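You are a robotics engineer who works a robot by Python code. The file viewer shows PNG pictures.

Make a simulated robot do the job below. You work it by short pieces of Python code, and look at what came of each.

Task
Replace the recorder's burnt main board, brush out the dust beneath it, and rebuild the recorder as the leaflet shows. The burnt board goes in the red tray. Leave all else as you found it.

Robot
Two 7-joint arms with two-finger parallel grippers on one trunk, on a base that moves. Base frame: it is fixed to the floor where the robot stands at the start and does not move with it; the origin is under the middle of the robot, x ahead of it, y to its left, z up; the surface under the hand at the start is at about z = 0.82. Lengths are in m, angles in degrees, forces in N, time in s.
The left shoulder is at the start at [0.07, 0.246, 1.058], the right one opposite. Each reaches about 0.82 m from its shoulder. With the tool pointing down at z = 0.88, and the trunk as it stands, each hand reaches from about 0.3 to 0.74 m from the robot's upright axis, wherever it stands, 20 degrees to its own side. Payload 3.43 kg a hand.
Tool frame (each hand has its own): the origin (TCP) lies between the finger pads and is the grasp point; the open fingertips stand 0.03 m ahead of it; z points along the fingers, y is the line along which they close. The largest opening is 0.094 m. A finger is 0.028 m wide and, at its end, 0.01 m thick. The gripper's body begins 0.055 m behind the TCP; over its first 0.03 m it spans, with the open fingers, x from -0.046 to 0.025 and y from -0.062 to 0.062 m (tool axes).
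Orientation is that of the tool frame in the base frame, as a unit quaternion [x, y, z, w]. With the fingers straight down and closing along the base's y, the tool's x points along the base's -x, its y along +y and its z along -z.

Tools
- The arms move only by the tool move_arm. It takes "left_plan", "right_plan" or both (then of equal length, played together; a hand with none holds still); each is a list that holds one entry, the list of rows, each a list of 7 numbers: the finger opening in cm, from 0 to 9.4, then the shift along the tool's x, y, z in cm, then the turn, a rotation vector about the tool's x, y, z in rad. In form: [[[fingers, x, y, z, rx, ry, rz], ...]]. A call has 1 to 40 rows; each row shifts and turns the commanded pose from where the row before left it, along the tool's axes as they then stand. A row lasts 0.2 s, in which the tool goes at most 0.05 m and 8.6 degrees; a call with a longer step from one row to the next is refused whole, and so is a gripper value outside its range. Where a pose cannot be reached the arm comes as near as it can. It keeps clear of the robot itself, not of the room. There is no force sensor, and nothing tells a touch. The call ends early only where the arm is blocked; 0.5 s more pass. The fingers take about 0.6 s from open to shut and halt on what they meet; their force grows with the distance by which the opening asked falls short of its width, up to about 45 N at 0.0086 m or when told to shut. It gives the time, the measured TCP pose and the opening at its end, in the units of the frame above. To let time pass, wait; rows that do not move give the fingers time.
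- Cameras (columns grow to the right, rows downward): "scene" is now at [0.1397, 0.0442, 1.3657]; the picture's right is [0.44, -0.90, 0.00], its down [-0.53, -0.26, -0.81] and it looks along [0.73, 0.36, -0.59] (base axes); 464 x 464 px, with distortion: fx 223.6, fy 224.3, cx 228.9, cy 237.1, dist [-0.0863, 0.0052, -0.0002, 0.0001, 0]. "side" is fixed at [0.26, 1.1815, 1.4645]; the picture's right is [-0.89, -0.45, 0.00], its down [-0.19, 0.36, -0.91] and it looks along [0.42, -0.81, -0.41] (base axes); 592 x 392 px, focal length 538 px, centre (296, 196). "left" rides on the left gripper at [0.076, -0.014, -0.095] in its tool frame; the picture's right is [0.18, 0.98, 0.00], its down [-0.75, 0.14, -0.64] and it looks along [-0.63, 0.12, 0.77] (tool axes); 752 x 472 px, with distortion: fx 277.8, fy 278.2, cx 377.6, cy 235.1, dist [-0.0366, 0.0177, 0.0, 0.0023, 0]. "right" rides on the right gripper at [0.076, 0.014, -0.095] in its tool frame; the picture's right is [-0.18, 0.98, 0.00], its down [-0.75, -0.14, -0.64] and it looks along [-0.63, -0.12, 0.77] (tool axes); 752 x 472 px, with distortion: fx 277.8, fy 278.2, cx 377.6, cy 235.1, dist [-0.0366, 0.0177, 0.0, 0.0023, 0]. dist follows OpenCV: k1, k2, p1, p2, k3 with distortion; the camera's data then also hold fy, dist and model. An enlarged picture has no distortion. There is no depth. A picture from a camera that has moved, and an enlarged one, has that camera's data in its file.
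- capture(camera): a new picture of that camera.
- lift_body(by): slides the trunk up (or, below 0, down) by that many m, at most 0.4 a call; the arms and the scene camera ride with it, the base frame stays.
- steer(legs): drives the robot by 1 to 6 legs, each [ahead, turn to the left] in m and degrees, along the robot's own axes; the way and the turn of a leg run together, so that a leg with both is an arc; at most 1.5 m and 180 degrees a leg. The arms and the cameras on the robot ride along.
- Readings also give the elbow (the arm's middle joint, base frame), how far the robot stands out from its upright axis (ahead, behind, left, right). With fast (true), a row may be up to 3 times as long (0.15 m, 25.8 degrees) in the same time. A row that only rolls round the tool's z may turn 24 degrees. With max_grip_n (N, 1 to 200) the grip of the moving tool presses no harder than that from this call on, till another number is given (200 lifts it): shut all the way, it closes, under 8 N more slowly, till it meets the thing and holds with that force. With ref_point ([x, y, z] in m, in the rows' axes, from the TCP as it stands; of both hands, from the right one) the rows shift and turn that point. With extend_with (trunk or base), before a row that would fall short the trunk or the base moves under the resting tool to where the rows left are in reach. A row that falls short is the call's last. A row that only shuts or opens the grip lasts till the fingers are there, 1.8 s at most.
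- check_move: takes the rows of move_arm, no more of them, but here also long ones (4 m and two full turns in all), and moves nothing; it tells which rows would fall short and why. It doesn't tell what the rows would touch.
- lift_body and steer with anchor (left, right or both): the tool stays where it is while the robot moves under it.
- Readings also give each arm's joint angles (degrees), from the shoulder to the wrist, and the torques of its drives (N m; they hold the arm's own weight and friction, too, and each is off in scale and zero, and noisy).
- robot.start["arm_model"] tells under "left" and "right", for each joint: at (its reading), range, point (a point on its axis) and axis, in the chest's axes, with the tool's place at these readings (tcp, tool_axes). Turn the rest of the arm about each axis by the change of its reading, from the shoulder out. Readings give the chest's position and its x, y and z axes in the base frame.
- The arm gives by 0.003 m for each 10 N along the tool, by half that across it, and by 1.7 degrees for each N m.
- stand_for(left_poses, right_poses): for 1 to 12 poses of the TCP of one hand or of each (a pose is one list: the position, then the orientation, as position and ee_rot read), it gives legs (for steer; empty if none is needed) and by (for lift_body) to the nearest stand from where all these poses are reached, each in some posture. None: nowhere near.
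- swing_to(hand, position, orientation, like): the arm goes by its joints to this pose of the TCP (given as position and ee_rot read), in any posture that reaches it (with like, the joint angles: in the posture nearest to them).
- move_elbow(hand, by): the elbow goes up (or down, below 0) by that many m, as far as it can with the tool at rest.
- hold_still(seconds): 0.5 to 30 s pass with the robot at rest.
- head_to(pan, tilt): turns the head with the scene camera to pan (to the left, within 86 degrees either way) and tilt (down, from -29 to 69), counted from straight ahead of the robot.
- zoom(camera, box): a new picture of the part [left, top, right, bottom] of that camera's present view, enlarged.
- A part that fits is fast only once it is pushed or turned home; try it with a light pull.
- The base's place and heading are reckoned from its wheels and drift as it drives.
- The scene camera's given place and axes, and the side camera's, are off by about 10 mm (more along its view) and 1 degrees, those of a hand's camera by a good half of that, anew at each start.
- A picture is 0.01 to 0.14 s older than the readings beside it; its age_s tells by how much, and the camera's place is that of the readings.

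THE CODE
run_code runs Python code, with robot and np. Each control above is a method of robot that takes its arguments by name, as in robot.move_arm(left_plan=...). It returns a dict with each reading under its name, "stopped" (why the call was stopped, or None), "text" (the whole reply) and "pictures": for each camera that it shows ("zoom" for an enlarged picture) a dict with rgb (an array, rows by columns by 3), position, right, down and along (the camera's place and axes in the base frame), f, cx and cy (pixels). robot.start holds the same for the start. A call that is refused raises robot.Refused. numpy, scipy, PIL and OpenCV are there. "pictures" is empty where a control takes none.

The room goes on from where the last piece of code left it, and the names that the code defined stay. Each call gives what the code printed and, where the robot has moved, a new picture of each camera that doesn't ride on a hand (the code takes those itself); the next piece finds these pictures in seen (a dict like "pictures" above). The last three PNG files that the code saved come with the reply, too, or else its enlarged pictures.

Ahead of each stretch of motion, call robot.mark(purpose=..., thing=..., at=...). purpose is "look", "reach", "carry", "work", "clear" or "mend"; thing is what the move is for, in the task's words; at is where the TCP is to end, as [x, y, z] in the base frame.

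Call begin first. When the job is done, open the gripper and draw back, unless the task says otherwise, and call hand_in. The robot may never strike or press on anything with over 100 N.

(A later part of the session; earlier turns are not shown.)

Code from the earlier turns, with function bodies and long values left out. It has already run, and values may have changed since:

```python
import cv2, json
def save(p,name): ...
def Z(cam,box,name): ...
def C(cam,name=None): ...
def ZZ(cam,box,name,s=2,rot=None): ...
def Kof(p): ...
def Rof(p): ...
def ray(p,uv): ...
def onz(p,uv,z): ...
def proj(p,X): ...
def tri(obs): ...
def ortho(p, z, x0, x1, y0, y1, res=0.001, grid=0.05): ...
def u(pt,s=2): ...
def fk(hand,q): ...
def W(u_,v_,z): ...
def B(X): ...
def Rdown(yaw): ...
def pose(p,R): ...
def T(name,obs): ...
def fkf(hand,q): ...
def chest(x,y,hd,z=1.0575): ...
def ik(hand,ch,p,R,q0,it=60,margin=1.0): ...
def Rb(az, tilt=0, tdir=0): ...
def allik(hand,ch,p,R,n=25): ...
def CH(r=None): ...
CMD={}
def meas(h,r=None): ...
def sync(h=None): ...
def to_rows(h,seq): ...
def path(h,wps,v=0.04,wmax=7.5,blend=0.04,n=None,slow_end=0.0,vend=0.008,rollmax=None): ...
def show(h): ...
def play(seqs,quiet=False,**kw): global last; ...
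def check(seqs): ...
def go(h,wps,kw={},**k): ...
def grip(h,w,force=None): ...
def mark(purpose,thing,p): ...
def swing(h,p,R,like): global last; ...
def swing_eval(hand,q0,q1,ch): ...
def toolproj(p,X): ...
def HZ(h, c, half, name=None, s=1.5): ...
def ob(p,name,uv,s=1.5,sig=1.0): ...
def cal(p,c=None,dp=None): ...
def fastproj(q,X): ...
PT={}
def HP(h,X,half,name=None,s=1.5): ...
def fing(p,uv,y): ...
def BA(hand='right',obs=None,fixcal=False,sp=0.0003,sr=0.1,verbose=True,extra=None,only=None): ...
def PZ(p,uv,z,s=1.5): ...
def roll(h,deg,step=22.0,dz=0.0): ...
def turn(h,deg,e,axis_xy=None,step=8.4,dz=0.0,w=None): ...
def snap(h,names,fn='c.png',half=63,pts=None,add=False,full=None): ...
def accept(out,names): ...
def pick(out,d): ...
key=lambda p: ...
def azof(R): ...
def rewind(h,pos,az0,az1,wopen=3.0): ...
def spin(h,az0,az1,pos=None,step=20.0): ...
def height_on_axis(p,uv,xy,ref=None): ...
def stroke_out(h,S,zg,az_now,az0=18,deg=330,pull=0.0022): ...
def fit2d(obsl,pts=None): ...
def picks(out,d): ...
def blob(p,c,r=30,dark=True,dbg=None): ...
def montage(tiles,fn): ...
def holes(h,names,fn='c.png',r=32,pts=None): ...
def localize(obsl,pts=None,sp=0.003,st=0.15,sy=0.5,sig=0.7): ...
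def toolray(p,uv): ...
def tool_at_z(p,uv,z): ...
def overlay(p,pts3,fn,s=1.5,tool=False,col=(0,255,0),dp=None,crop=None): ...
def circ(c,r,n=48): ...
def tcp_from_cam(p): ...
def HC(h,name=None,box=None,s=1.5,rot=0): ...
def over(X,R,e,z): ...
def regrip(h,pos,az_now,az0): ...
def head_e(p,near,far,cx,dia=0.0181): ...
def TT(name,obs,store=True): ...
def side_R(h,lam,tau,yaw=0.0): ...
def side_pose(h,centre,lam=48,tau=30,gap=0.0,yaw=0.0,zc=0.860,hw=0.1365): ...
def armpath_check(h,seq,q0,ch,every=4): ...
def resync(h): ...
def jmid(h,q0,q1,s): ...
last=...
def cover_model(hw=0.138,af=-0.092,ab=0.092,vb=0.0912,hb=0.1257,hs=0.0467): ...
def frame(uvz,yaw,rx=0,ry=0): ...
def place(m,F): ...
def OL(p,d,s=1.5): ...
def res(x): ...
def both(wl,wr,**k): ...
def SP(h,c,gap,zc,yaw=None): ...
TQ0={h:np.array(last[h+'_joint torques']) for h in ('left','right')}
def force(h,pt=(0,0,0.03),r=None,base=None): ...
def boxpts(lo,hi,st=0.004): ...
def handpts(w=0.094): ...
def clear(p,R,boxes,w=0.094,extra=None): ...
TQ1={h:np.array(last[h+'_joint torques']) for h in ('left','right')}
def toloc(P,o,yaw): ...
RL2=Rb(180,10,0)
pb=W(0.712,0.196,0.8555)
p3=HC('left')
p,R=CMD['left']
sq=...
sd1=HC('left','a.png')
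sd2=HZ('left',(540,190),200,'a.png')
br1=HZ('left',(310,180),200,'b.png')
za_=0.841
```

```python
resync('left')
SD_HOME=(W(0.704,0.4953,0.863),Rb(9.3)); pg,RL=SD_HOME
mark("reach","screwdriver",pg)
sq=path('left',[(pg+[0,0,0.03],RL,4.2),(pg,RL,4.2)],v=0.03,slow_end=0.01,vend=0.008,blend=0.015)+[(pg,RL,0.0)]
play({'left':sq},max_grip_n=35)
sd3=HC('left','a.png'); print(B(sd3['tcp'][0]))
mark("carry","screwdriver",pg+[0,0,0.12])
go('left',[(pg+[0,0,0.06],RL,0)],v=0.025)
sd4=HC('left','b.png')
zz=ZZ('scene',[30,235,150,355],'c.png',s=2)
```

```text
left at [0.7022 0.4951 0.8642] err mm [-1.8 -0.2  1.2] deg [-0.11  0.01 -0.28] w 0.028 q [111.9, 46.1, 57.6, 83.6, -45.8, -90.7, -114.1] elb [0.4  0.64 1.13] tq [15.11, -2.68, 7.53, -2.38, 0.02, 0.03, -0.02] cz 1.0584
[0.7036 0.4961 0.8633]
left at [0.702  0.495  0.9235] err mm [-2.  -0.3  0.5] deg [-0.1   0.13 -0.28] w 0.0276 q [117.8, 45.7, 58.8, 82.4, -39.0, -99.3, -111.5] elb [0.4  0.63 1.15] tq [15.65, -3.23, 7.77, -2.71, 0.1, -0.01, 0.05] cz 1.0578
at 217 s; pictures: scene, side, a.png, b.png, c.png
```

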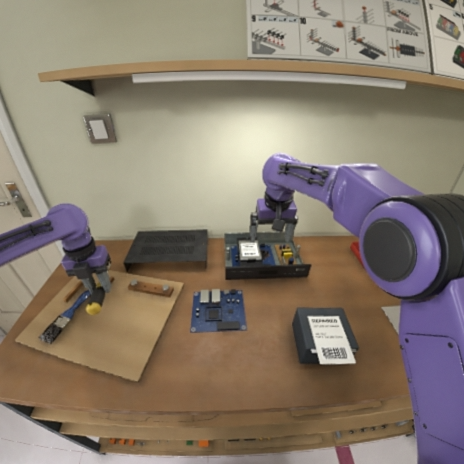

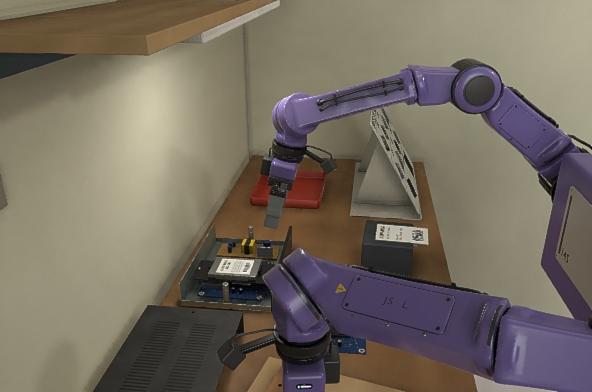

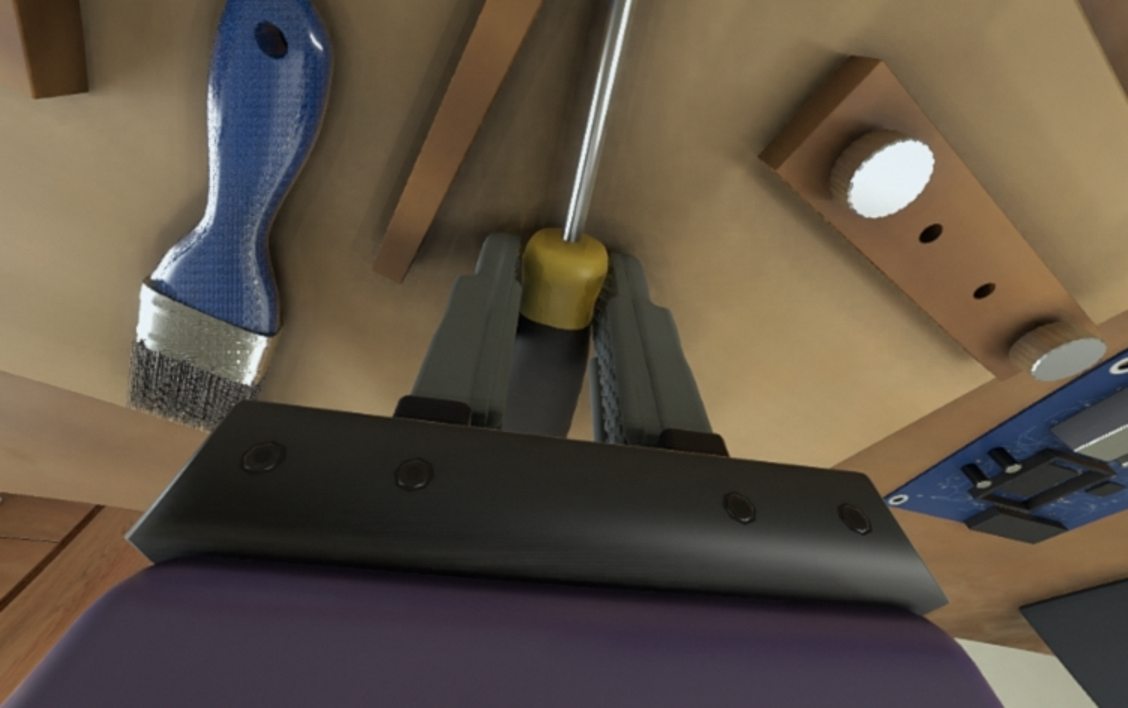

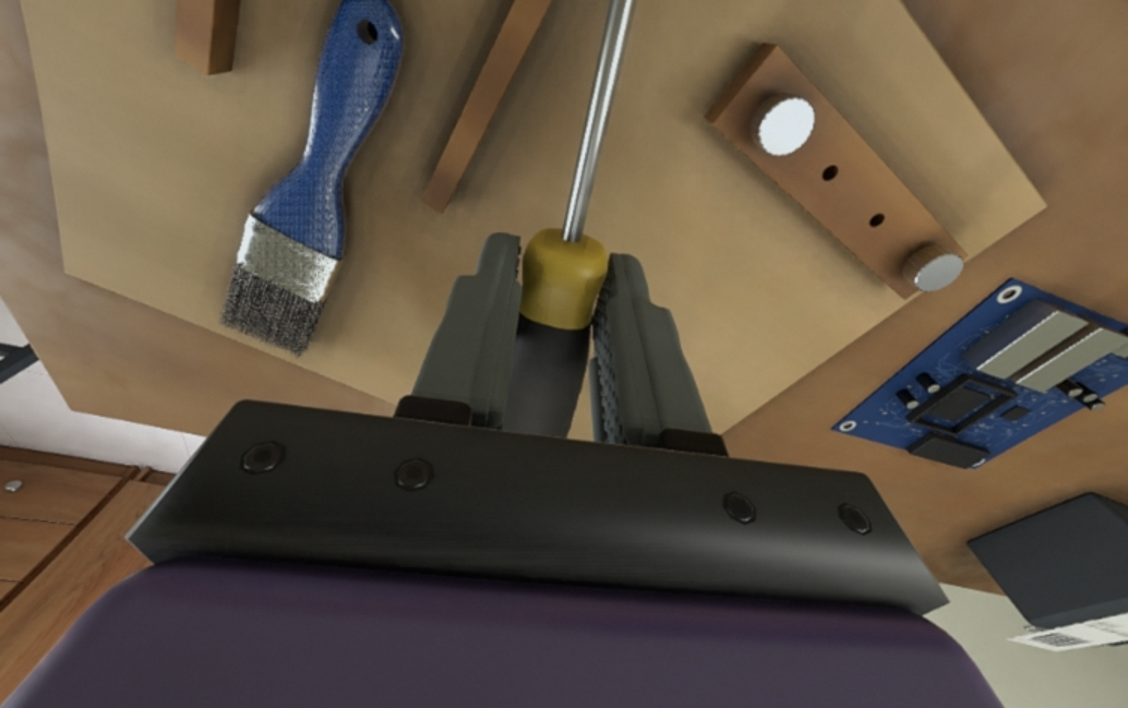

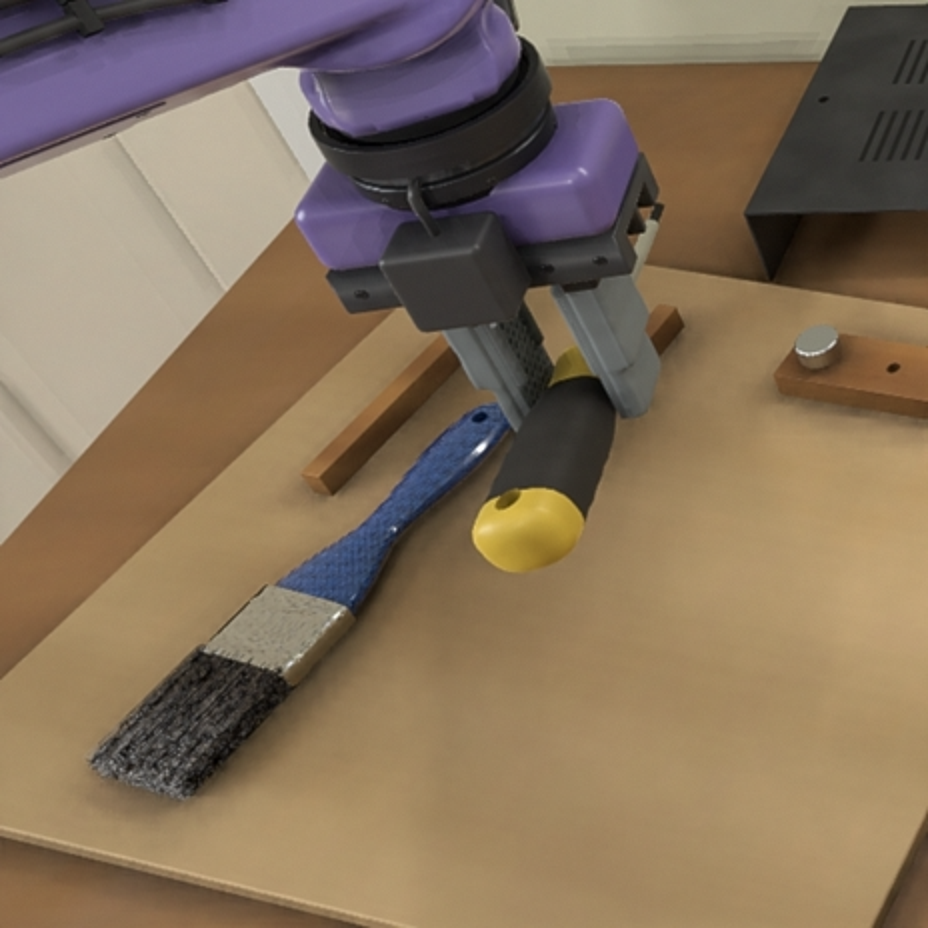

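```python
mark("reach","hard disk",W(0.89,0.07,0.90))
last=robot.steer(legs=[[0,63.0]],anchor='right'); print(last['stopped'],last['robot x, y, heading'])
last=robot.head_to(pan=-45,tilt=42)
resync('left'); resync('right'); show('left'); show('right')
hr=HC('right','a.png')
```

```text
None [0.0611, 0.2263, 85.9]
left at [0.103  0.8353 0.9231] err mm [-0.9 -0.3  0.1] deg [-0.04 -0.04 -0.07] w 0.0276 q [117.3, 46.1, 59.5, 82.7, -39.6, -99.3, -111.2] elb [-0.15  0.62  1.15] tq [15.36, -2.51, 7.78, -2.38, 0.01, -0.04, 0.06] cz 1.0581
right at [0.8053 0.0385 1.0006] err mm [-0.1  0.4  0. ] deg [0.05 0.01 0.02] w 0.0916 q [170.3, 12.3, -86.1, 107.8, 33.3, -57.7, -16.5] elb [0.49 0.16 1.33] tq [1.89, -11.0, -0.65, -6.98, -0.17, 0.3, 0.14] cz 1.0581
at 228 s; pictures: scene, side, a.png
```

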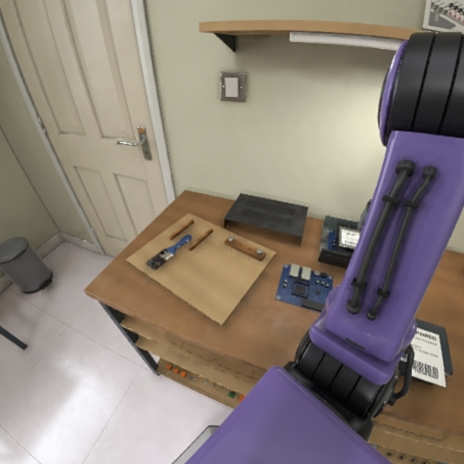

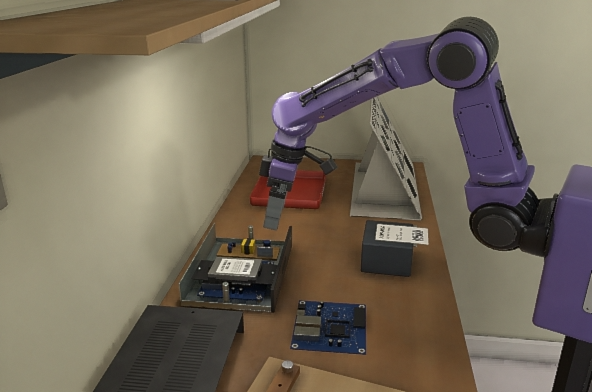

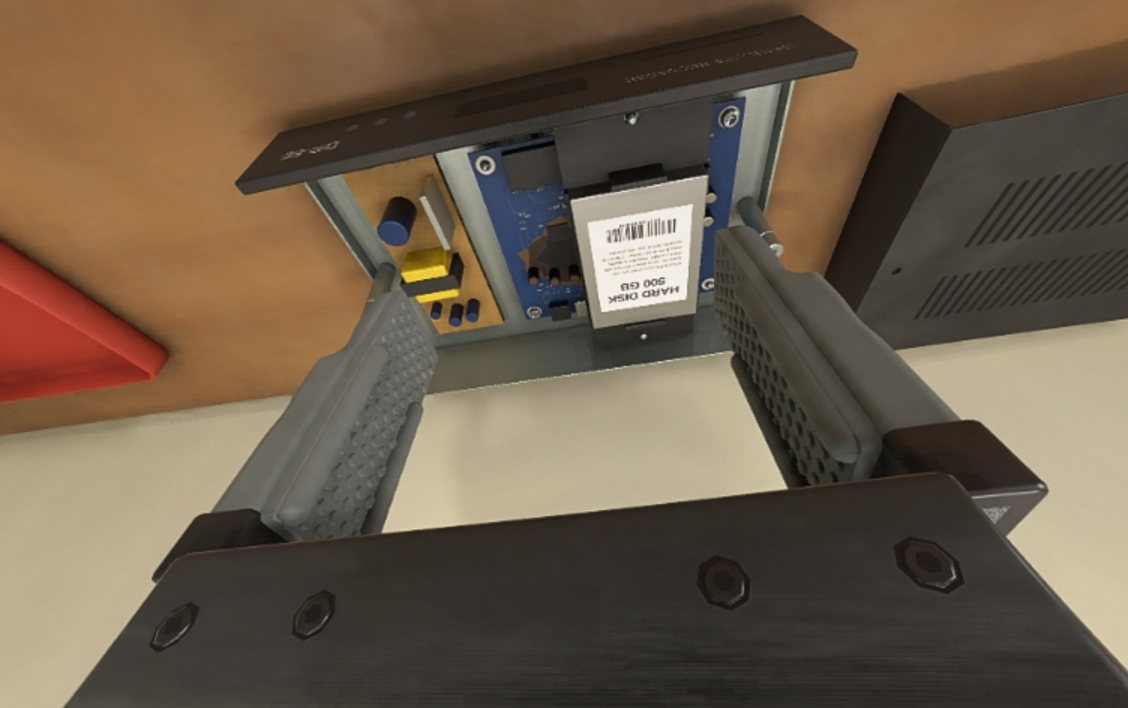

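```python
d1a=HZ('right',(650,215),135,'a.png'); d1b=HZ('right',(450,245),125,'b.png')
print(PZ(d1a,[(380,310),(745,240)],0.874))
mark("reach","hard disk",W(0.89,0.085,0.895))
go('right',[(W(0.885,0.088,0.965),Rb(180),9.2)],v=0.035)
d2=HC('right','c.png')
```

```text
[[0.8361 0.0489 0.874 ]
 [0.835  0.1143 0.874 ]]
right at [0.8859 0.0889 0.9641] err mm [ 0.9  0.9 -0.9] deg [ 0.04  0.23 -0.15] w 0.0916 q [150.1, 28.6, -77.7, 81.7, 48.0, -78.9, -0.7] elb [0.58 0.2  1.26] tq [5.99, -12.19, -2.4, -7.06, -0.16, 0.14, 0.15] cz 1.0577
at 230 s; pictures: scene, side, a.png, b.png, c.png
```

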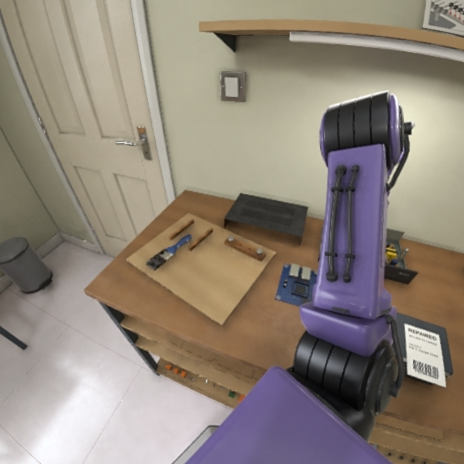

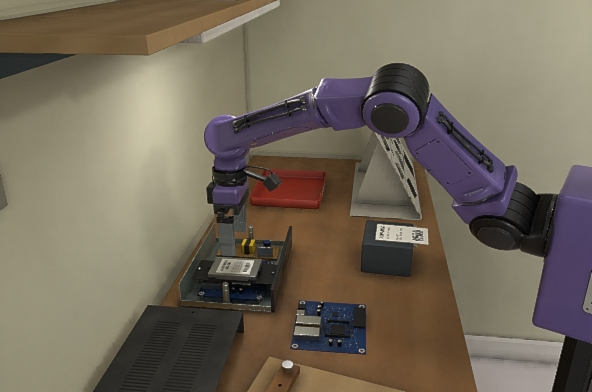

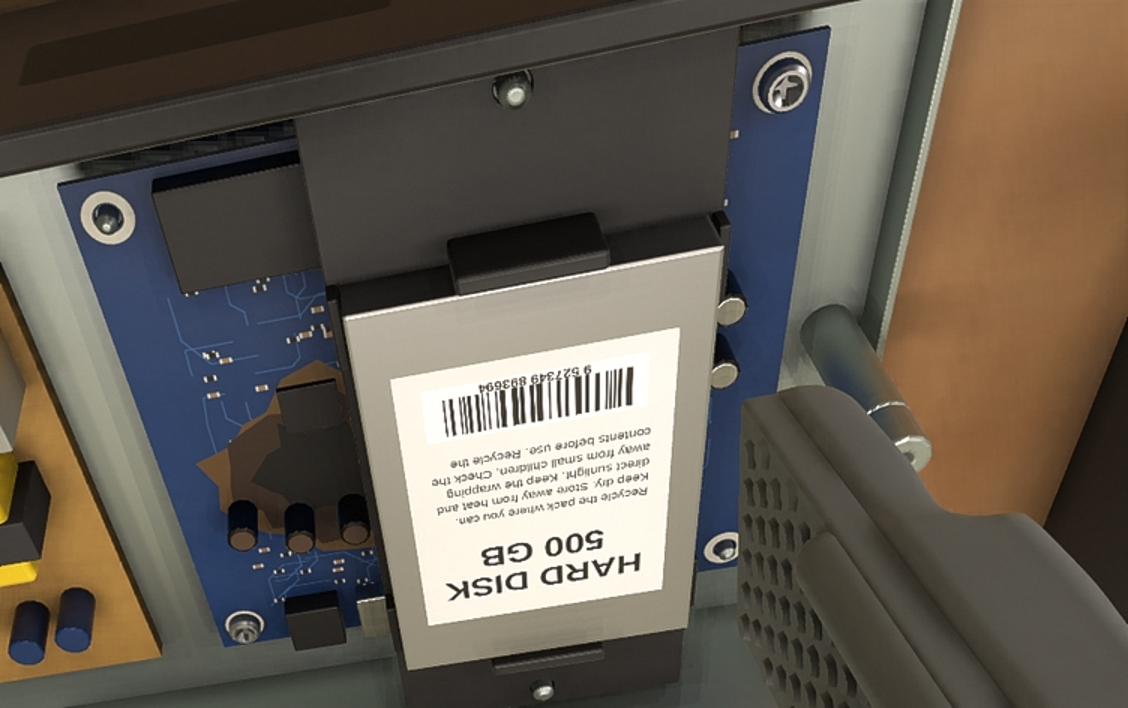

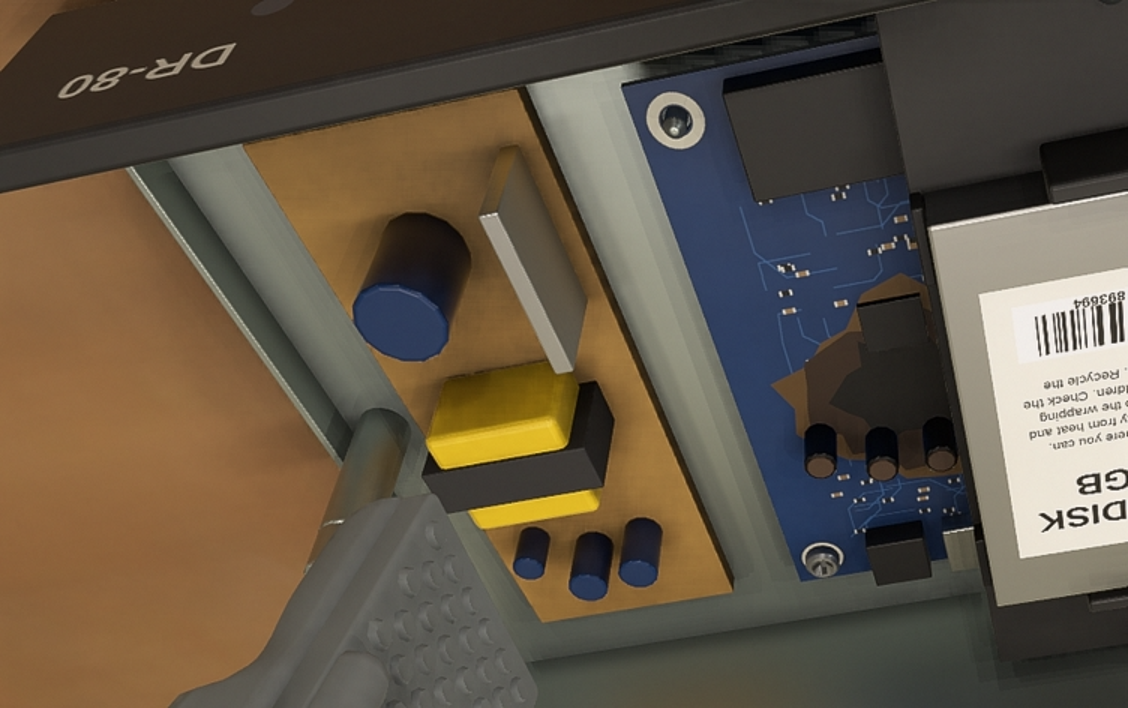

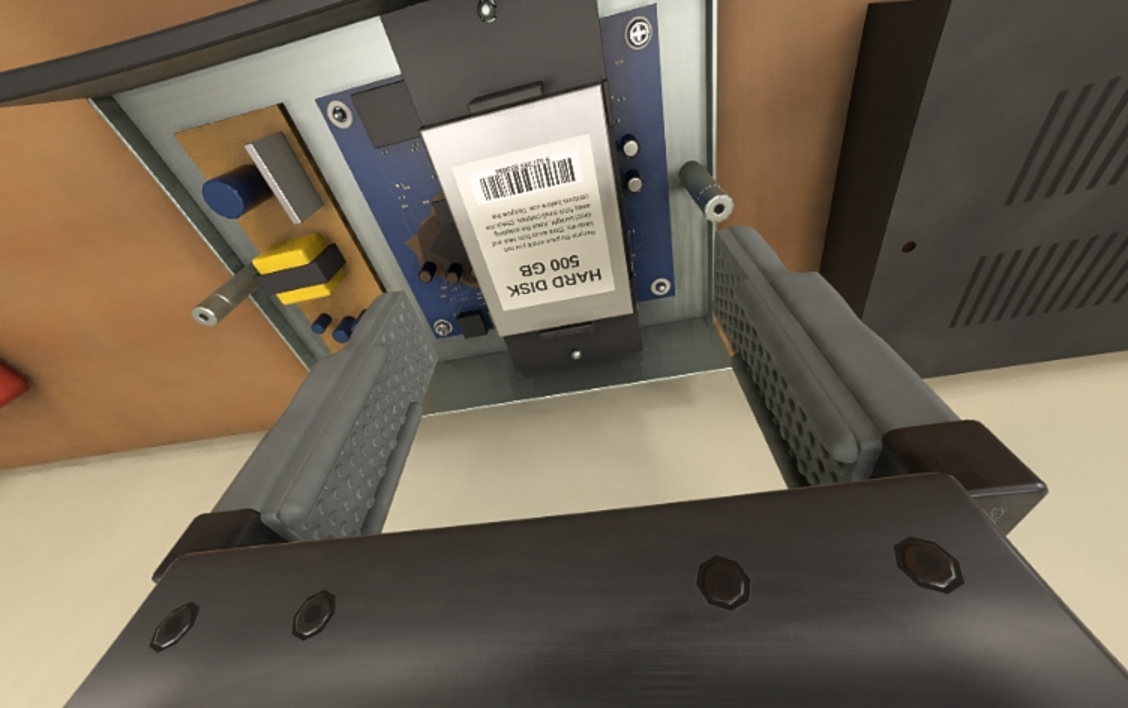

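```python
d2a=HZ('right',(570,105),125,'a.png'); d2b=HZ('right',(590,290),125,'b.png'); d2c=HZ('right',(300,215),135,'c.png')
```

```text
at 230 s; pictures: a.png, b.png, c.png
```

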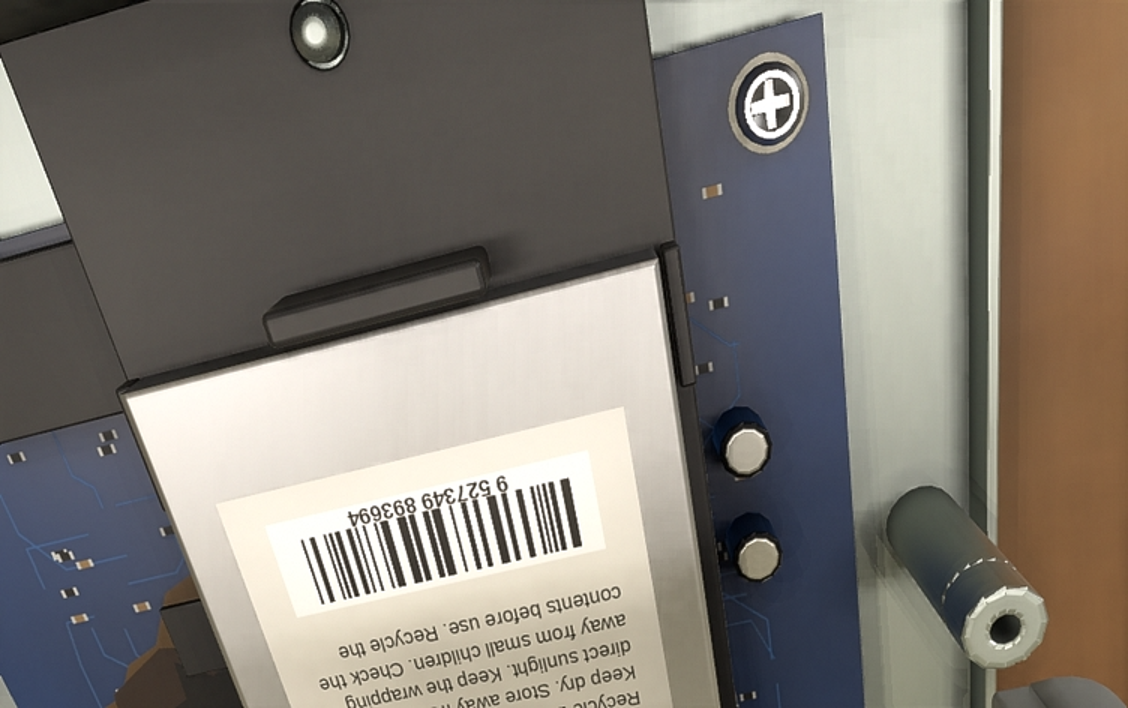

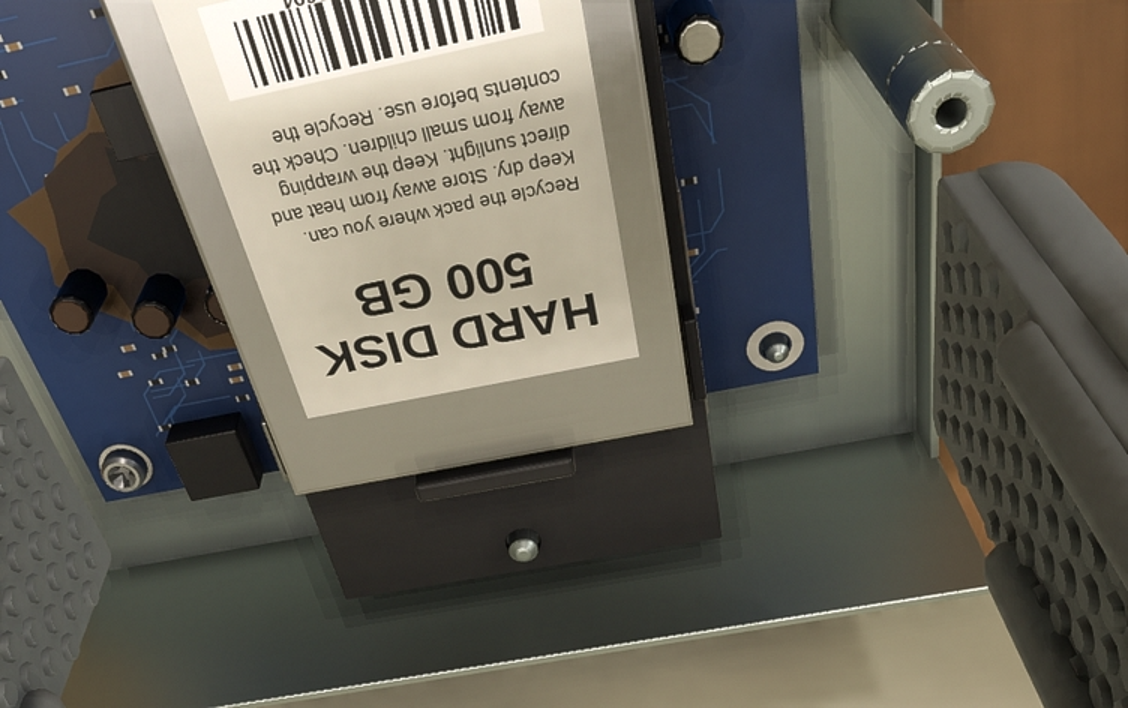

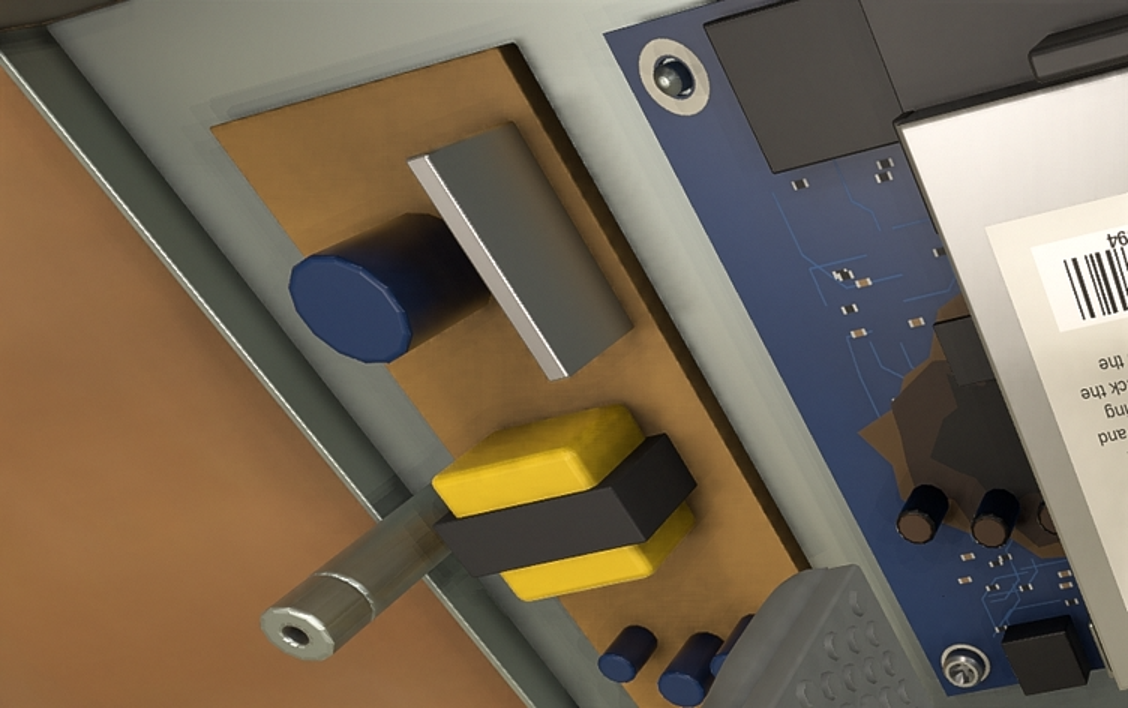

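```python
OD=[]
def od(p,d,sig=1.0,L=None):
    for n,uv in d.items(): (OD if L is None else L).append(dict(p=p,name=n,uv=np.array(u(uv,1.5)),sig=sig))
od(d1a,{'lFR':(390,379),'lFL':(680,327),'lBL':(663,589),'lBR':(428,625),'dFR':(344,318),'dFL':(723,248),'dBL':(688,628),'dBR':(407,669),'bpF':(515,96),'bpB':(542,691),'sFL':(787,88),'rFL':(783,82),'rFR':(107,217),'rBL':(722,548),'sBR':(245,630),'mFL':(830,25),'mFR':(58,183),'mBR':(222,646),'kBL':(680,678)})
od(d1b,{'rFR':(675,120),'mFR':(622,84),'mBR':(800,581),'sBR':(822,563),'pl1':(479,217),'pl2':(497,215),'pl3':(573,371),'bigcap':(401,323),'cap1':(528,567),'tr1':(584,449),'tr2':(602,488)})
od(d2a,{'lFR':(215,505),'lFL':(624,406),'dFR':(124,396),'dFL':(657,259),'bpF':(315,33),'sFL':(772,103),'rFL':(768,102),'mFL':(823,13),'postL':(1005,627)})
od(d2b,{'lBR':(308,418),'lBL':(639,356),'dBR':(296,494),'dBL':(693,424),'bpB':(523,550),'rBL':(775,346),'sBR':(121,476),'mBR':(106,501),'mBL':(818,373),'kBR':(347,598),'kBL':(721,536),'postL':(951,111)})
od(d2c,{'rFR':(673,77),'mFR':(604,33),'mBR':(947,696),'sBR':(963,669),'pl1':(408,161),'pl2':(425,156),'pl3':(568,377),'bigcap':(350,309),'cap1':(617,668),'tr1':(611,487),'tr2':(646,542),'postR':(295,636),'psFR':(210,128),'psFL':(499,46)})
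PA=dict(PT); PT={}
exD=lambda X:[(np.linalg.norm(X['rFL']-X['rFR'])-0.134)/0.0002,(np.linalg.norm(X['rFL']-X['rBL'])-0.120)/0.0002]+[(X[a][2]-X[b][2])/0.0003 for a,b in (('rFL','rFR'),('rFL','rBL'))]
DD=BA(obs=OD,fixcal=True,sp=0.0008,sr=0.15,extra=exD)
c2=lambda p: cal(p,dp=DD[key(p)])
print('posts',B(onz(c2(d2a),u((1005,627),1.5),0.877)),B(onz(c2(d2c),u((295,636),1.5),0.877)))
zk=PT['kBL'][2]
print('bracket',B(onz(c2(d2b),[u(x,1.5) for x in [(347,598),(721,536),(523,545)]],zk)),B(onz(c2(d2a),[u(x,1.5) for x in [(320,34),(645,5),(3,50)]],zk)))
```

```text
cal mm [-7.96  1.12 14.3 ] +- [8.  8.  0.3] deg [ 0.69 -0.49  0.73] +- [1. 1. 1.]
  lFR [0.8533 0.0492 0.8708] [0.7 0.6 1. ]
  lFL [0.8527 0.1054 0.8707] [0.7 0.7 1.1]
  lBL [0.9216 0.1059 0.8722] [1.  0.8 1.4]
  lBR [0.9231 0.0499 0.8708] [1.1 0.7 1.3]
  dFR [0.8385 0.0425 0.8706] [0.7 0.6 1. ]
  dFL [0.8377 0.1119 0.8712] [0.6 0.7 1. ]
  dBL [0.9364 0.1129 0.8723] [1.2 0.8 1.5]
  dBR [0.9381 0.0431 0.8706] [1.2 0.7 1.3]
  bpF [0.8089 0.077  0.8617] [0.6 0.6 0.9]
  bpB [0.9672 0.0783 0.86  ] [1.5 0.8 1.7]
  sFL [0.8271 0.1314 0.8379] [0.7 0.7 1.1]
  rFL [0.827  0.1312 0.8355] [0.7 0.7 0.7]
  rFR [ 0.8283 -0.0028  0.8355] [0.7 0.7 0.7]
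  rBL [0.947  0.132  0.8355] [0.7 0.7 0.7]
  sBR [ 0.948  -0.0016  0.8383] [1.2 0.7 1.3]
  mFL [0.8193 0.1395 0.8333] [0.7 0.7 1.1]
  mFR [ 0.8204 -0.0105  0.8346] [0.7 0.7 1. ]
  mBR [ 0.9565 -0.0097  0.8347] [1.3 0.7 1.4]
  kBL [0.9727 0.1164 0.8582] [1.8 1.1 2.1]
  pl1 [ 0.8292 -0.0384  0.8562] [0.8 0.8 1. ]
  pl2 [ 0.8291 -0.0347  0.8569] [0.7 0.7 1. ]
  pl3 [ 0.8644 -0.0344  0.8567] [0.8 0.8 1.1]
  bigcap [ 0.8467 -0.0622  0.8573] [0.8 0.8 1. ]
  cap1 [ 0.9292 -0.0739  0.8426] [1.3 0.9 1.4]
  tr1 [ 0.885  -0.0401  0.8556] [1.  0.8 1.1]
  tr2 [ 0.8969 -0.0405  0.8552] [1.  0.8 1.2]
rms 0.37 worst [('sBR', 1, array([ 0.8, -1.7])), ('kBL', 0, array([-1. ,  1.1])), ('sBR', 1, array([-0.5,  0.9]))]
pose corr max mm/deg 0.23 0.09
posts [0.8894 0.1524 0.877 ] [ 0.8921 -0.0964  0.877 ]
bracket [[0.9737 0.041  0.8582]
 [0.973  0.1162 0.8582]
 [0.9674 0.0783 0.8582]] [[0.8089 0.077  0.8582]
 [0.8141 0.115  0.8582]
 [0.8026 0.0397 0.8582]]
at 230 s; pictures: none, as the robot has not moved
```

```python
dp=DD[key(d2a)]; t,R=d2a['tcp']; CMD['right']=(t+dp[:3],cv2.Rodrigues(dp[3:].copy())[0]@R)
dc=np.mean([PT[k] for k in ('dFR','dFL','dBL','dBR')],0); Rg=Rb(180.45)
pg=dc.copy(); pg[2]=0.8915; DISK_G=(pg.copy(),Rg)
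mark("reach","hard disk",pg)
go('right',[(pg+[0,0,0.025],Rg,8.1),(pg,Rg,8.1)],v=0.03,slow_end=0.012,vend=0.007,blend=0.012)
d3=HC('right','a.png'); print(B(d3['tcp'][0]))
TQ0['right']=np.array(last['right_joint torques'])
play({'right':[(pg,Rg,7.4),(pg,Rg,0)]},max_grip_n=30)
d4=HC('right'); d4z=HZ('right',(560,250),250)
mark("carry","hard disk",pg+[0,0,0.04])
play({'right':[(pg+[0,0,z],Rg,0) for z in (0.001,0.003,0.005,0.008)]}); print(force('right'))
d5=HC('right','b.png'); print(B(d5['tcp'][0]))
zs3=ZZ('side',[170,215,300,320],'c.png',s=2)
```

```text
right at [0.8873 0.0765 0.891 ] err mm [-0.4 -1.1 -0.5] deg [ 0.19 -0.27  0.45] w 0.0812 q [147.2, 35.2, -74.1, 83.5, 46.2, -67.7, -8.0] elb [0.62 0.19 1.24] tq [5.79, -11.96, -2.35, -5.89, -0.25, 0.18, 0.12] cz 1.0577
[0.8873 0.0775 0.8928]
right at [0.8868 0.0767 0.8907] err mm [-0.9 -0.9 -0.8] deg [ 0.19 -0.27  0.45] w 0.0694 q [147.2, 35.2, -74.0, 83.5, 46.1, -67.7, -8.0] elb [0.62 0.19 1.24] tq [5.27, -12.61, -2.08, -6.09, -0.19, 0.29, 0.2] cz 1.0577
right at [0.8872 0.0764 0.9005] err mm [-0.4 -1.2  1. ] deg [ 0.21 -0.15  0.45] w 0.0694 q [147.8, 34.6, -74.5, 83.3, 46.1, -68.8, -7.3] elb [0.61 0.19 1.24] tq [6.49, -13.54, -2.6, -7.02, -0.16, 0.05, 0.18] cz 1.0577
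[-0.5  0.7  4.3]
[0.8888 0.0774 0.8997]
at 233 s; pictures: scene, side, a.png, b.png, c.png
```

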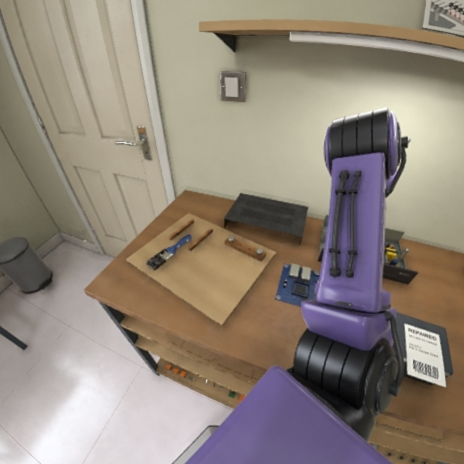

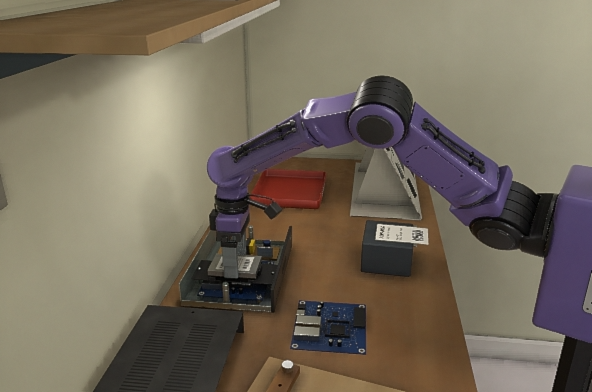

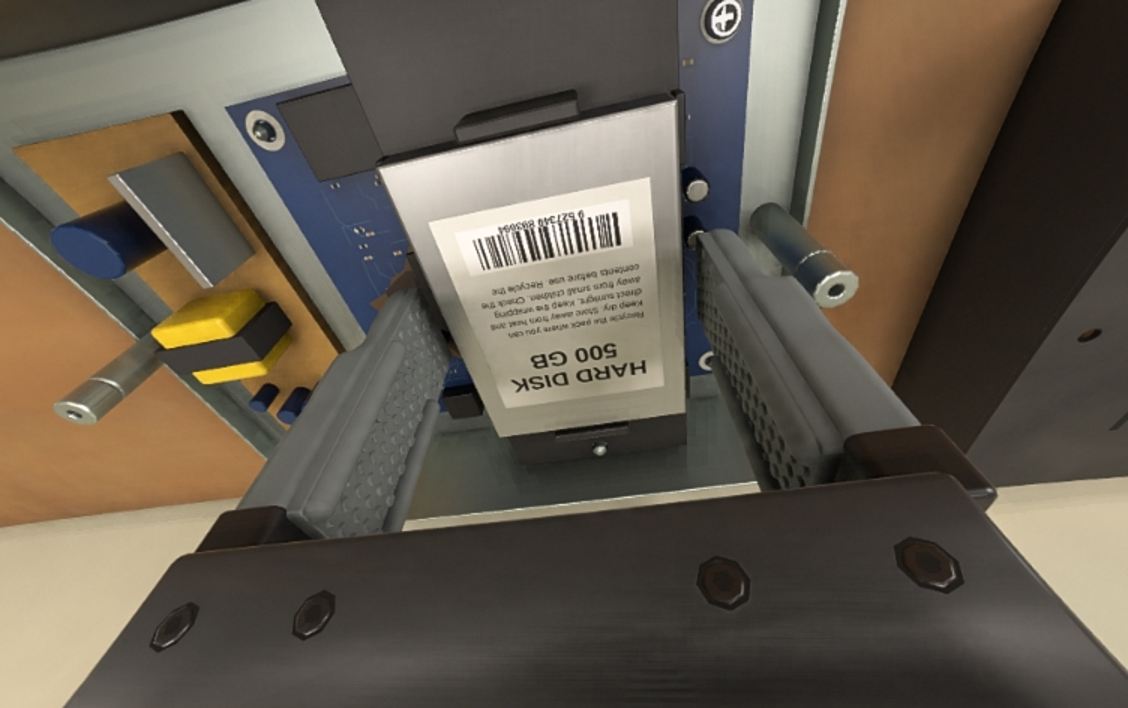

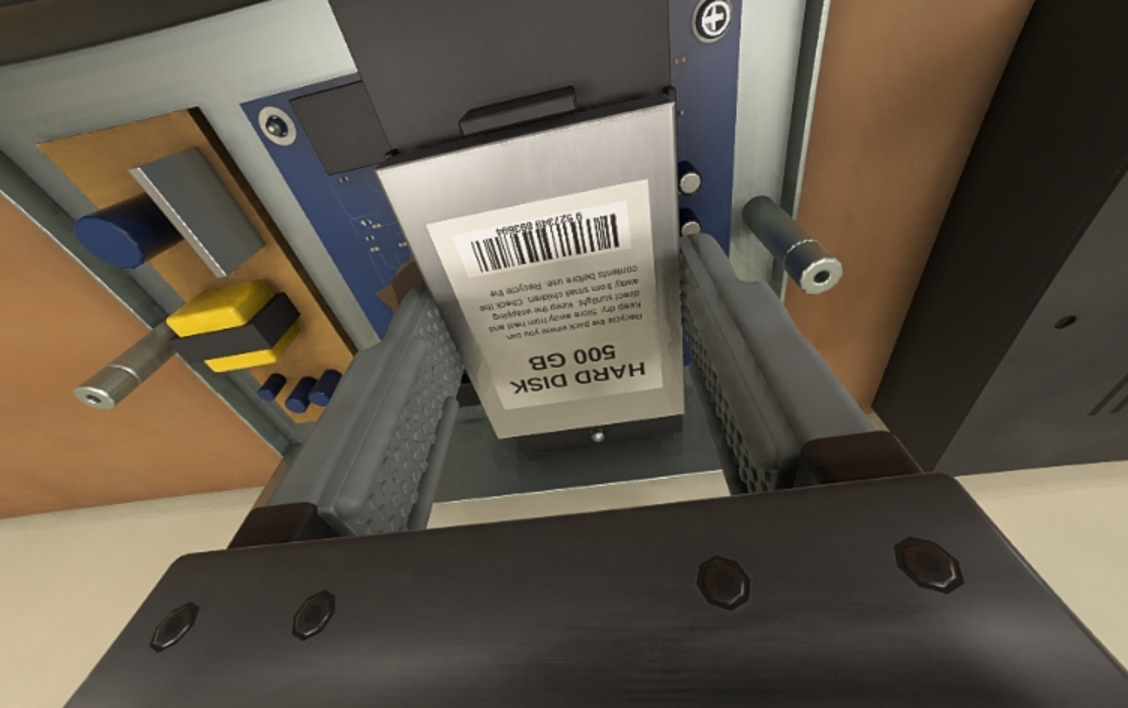

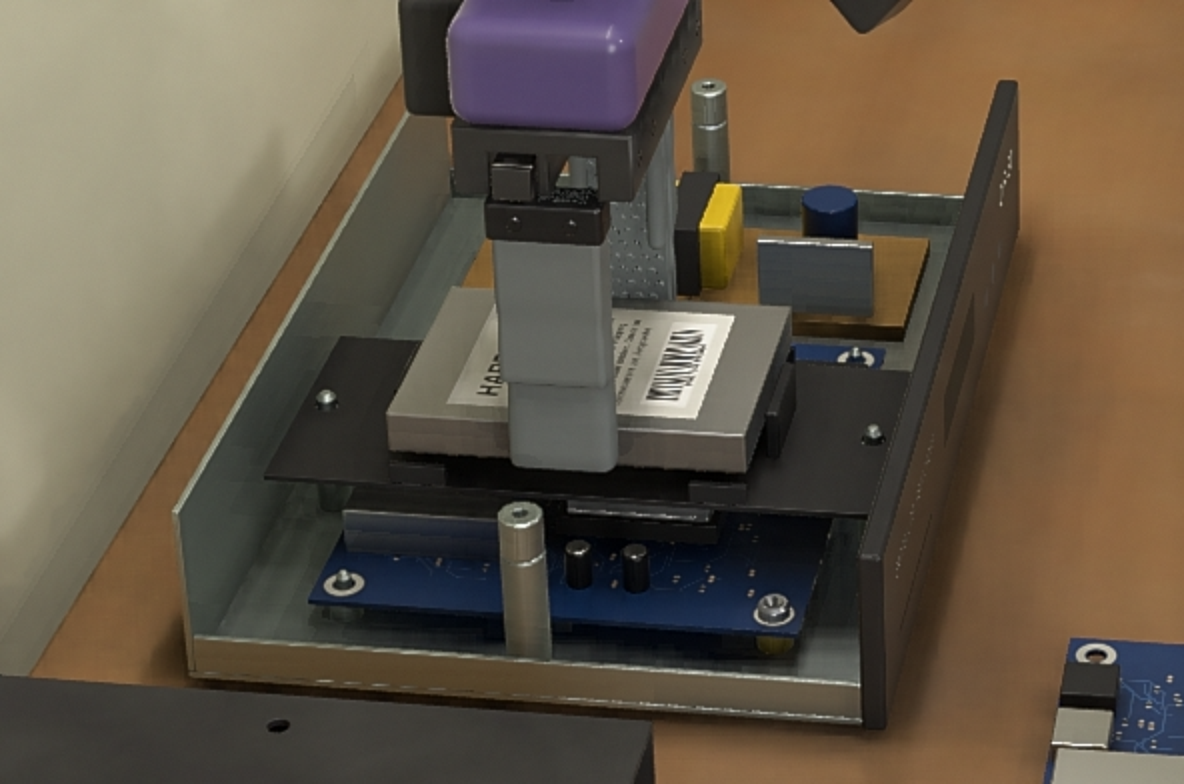

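```python
print('cover hole',PZ(d2,(908,246),0.8692))
pd=W(0.912,0.300,0.9012); Rg0=Rb(180)
mark("carry","hard disk",pd)
p,R=CMD['right']
go('right',[(p+[0,0,0.04],R,0),(pd+[0,0,0.038],Rg0,0),(pd+[0,0,0.003],Rg0,0)],v=0.035,slow_end=0.008,vend=0.006,blend=0.02)
TQ0['right']=np.array(last['right_joint torques']); a=HC('right')
play({'right':[(pd+[0,0,z],Rg0,0) for z in (0.0015,0,-0.001)]}); print(force('right'))
b=HC('right','a.png'); print(B(a['tcp'][0]),B(b['tcp'][0]))
ZZ('side',[130,270,250,360],'b.png',s=1.6);
```

```text
cover hole [0.9275 0.24   0.8692]
right at [0.9116 0.3008 0.9065] err mm [-0.4  0.8  2.3] deg [-0.04 -0.23  0.32] w 0.0694 q [130.5, 23.2, -53.9, 70.2, 52.3, -77.2, 21.1] elb [0.59 0.29 1.21] tq [12.67, -7.86, -2.8, -6.87, -0.16, 0.23, 0.11] cz 1.0578
right at [0.9102 0.2992 0.9028] err mm [-1.8 -0.8  2.6] deg [-0.04 -0.23  0.43] w 0.0694 q [130.4, 23.1, -53.8, 70.8, 52.3, -76.5, 20.6] elb [0.6  0.29 1.21] tq [12.67, -7.79, -2.66, -7.35, -0.14, 0.23, 0.15] cz 1.0578
[0.1 0.2 0.5]
[0.9131 0.3011 0.9053] [0.9102 0.3005 0.9027]
at 238 s; pictures: scene, side, a.png, b.png
```

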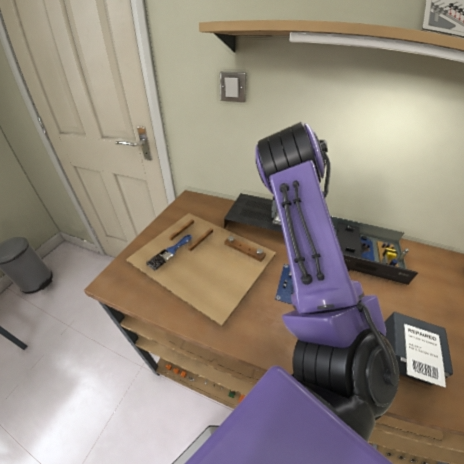

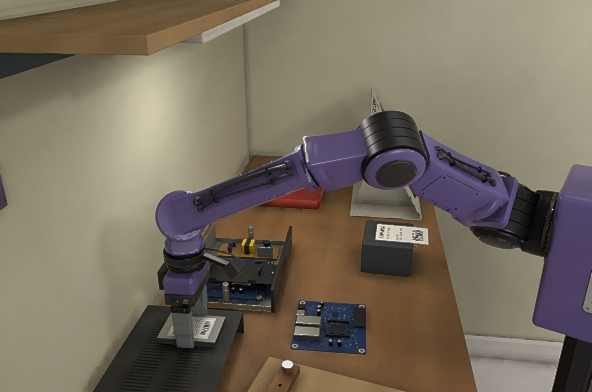

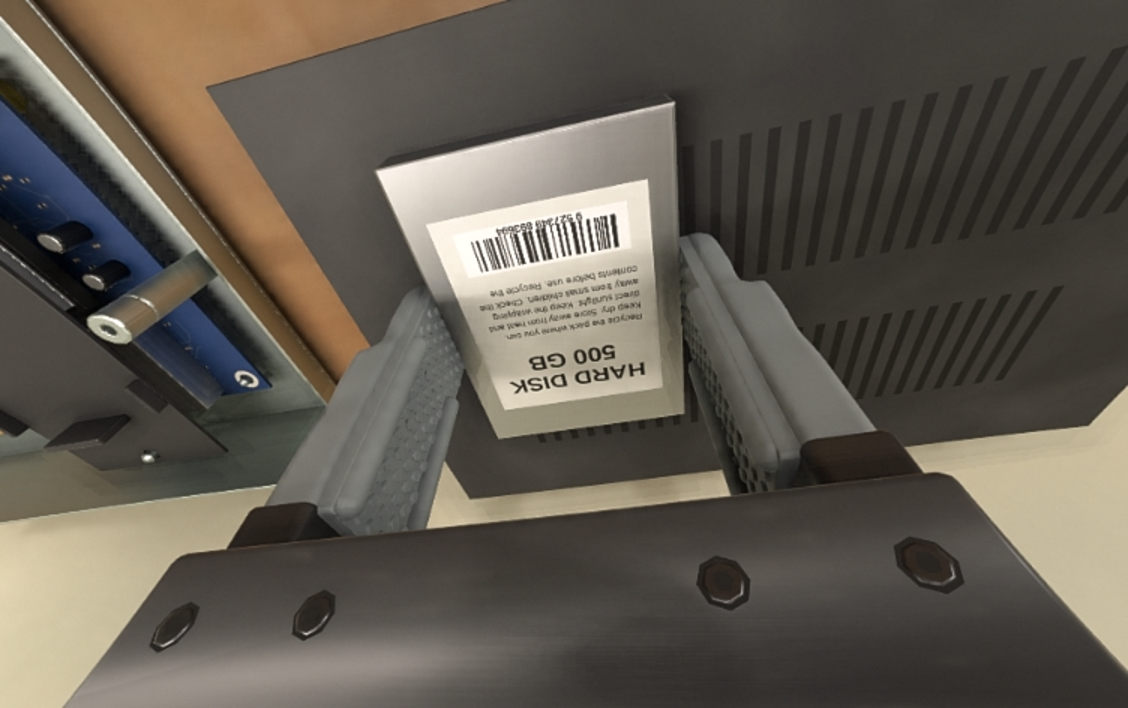

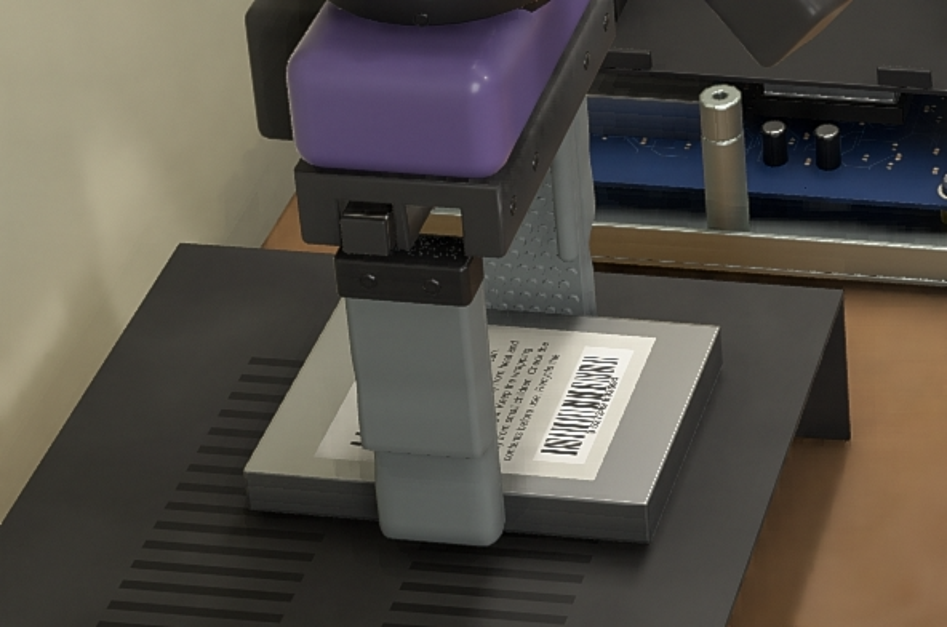

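```python
play({'right':[(pd+[0,0,z],Rg0,0) for z in (-0.002,-0.003)]}); print(force('right'))
b=HC('right'); print(B(b['tcp'][0])); DISK_P=b['tcp']
mark("clear","hard disk",pd+[0,0,0.04]); grip('right',8.3)
dk=HC('right','b.png')
resync('right'); p,R=CMD['right']
pk=W(0.888,0.0777,0.925); Rg=Rb(180.45)
mark("reach","disk bracket",W(0.888,0.0777,0.883))
go('right',[(p+[0,0,0.04],R,8.4),(pk+[0,0,0.02],Rg,8.6),(pk,Rg,8.6)],v=0.035,blend=0.02)
k1=HC('right','a.png')
```

```text
right at [0.9108 0.3002 0.9014] err mm [-1.2  0.2  3.2] deg [ 0.19 -0.27  0.21] w 0.0694 q [130.4, 23.3, -53.7, 70.9, 52.3, -76.1, 20.3] elb [0.6  0.29 1.21] tq [11.24, -7.16, -1.85, -5.77, -0.24, -0.16, 0.33] cz 1.0578
[-2.  -0.2 -2.7]
[0.9109 0.3002 0.9014]
right at [0.9116 0.2991 0.8987] err mm [-0.4 -0.9  0.5] deg [ 0.21 -0.15  0.21] w 0.0836 q [130.3, 23.4, -53.6, 71.0, 52.3, -75.9, 20.2] elb [0.6  0.29 1.21] tq [12.25, -8.38, -2.81, -6.37, -0.23, 0.19, 0.13] cz 1.0577
right at [0.8876 0.0767 0.9259] err mm [-0.4 -1.   0.9] deg [-0.11  0.02 -0.02] w 0.0863 q [148.9, 32.7, -76.2, 82.2, 46.5, -72.9, -4.8] elb [0.6  0.19 1.25] tq [5.65, -12.8, -2.12, -6.22, -0.17, 0.09, 0.12] cz 1.0574
at 242 s; pictures: scene, side, b.png, a.png
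```

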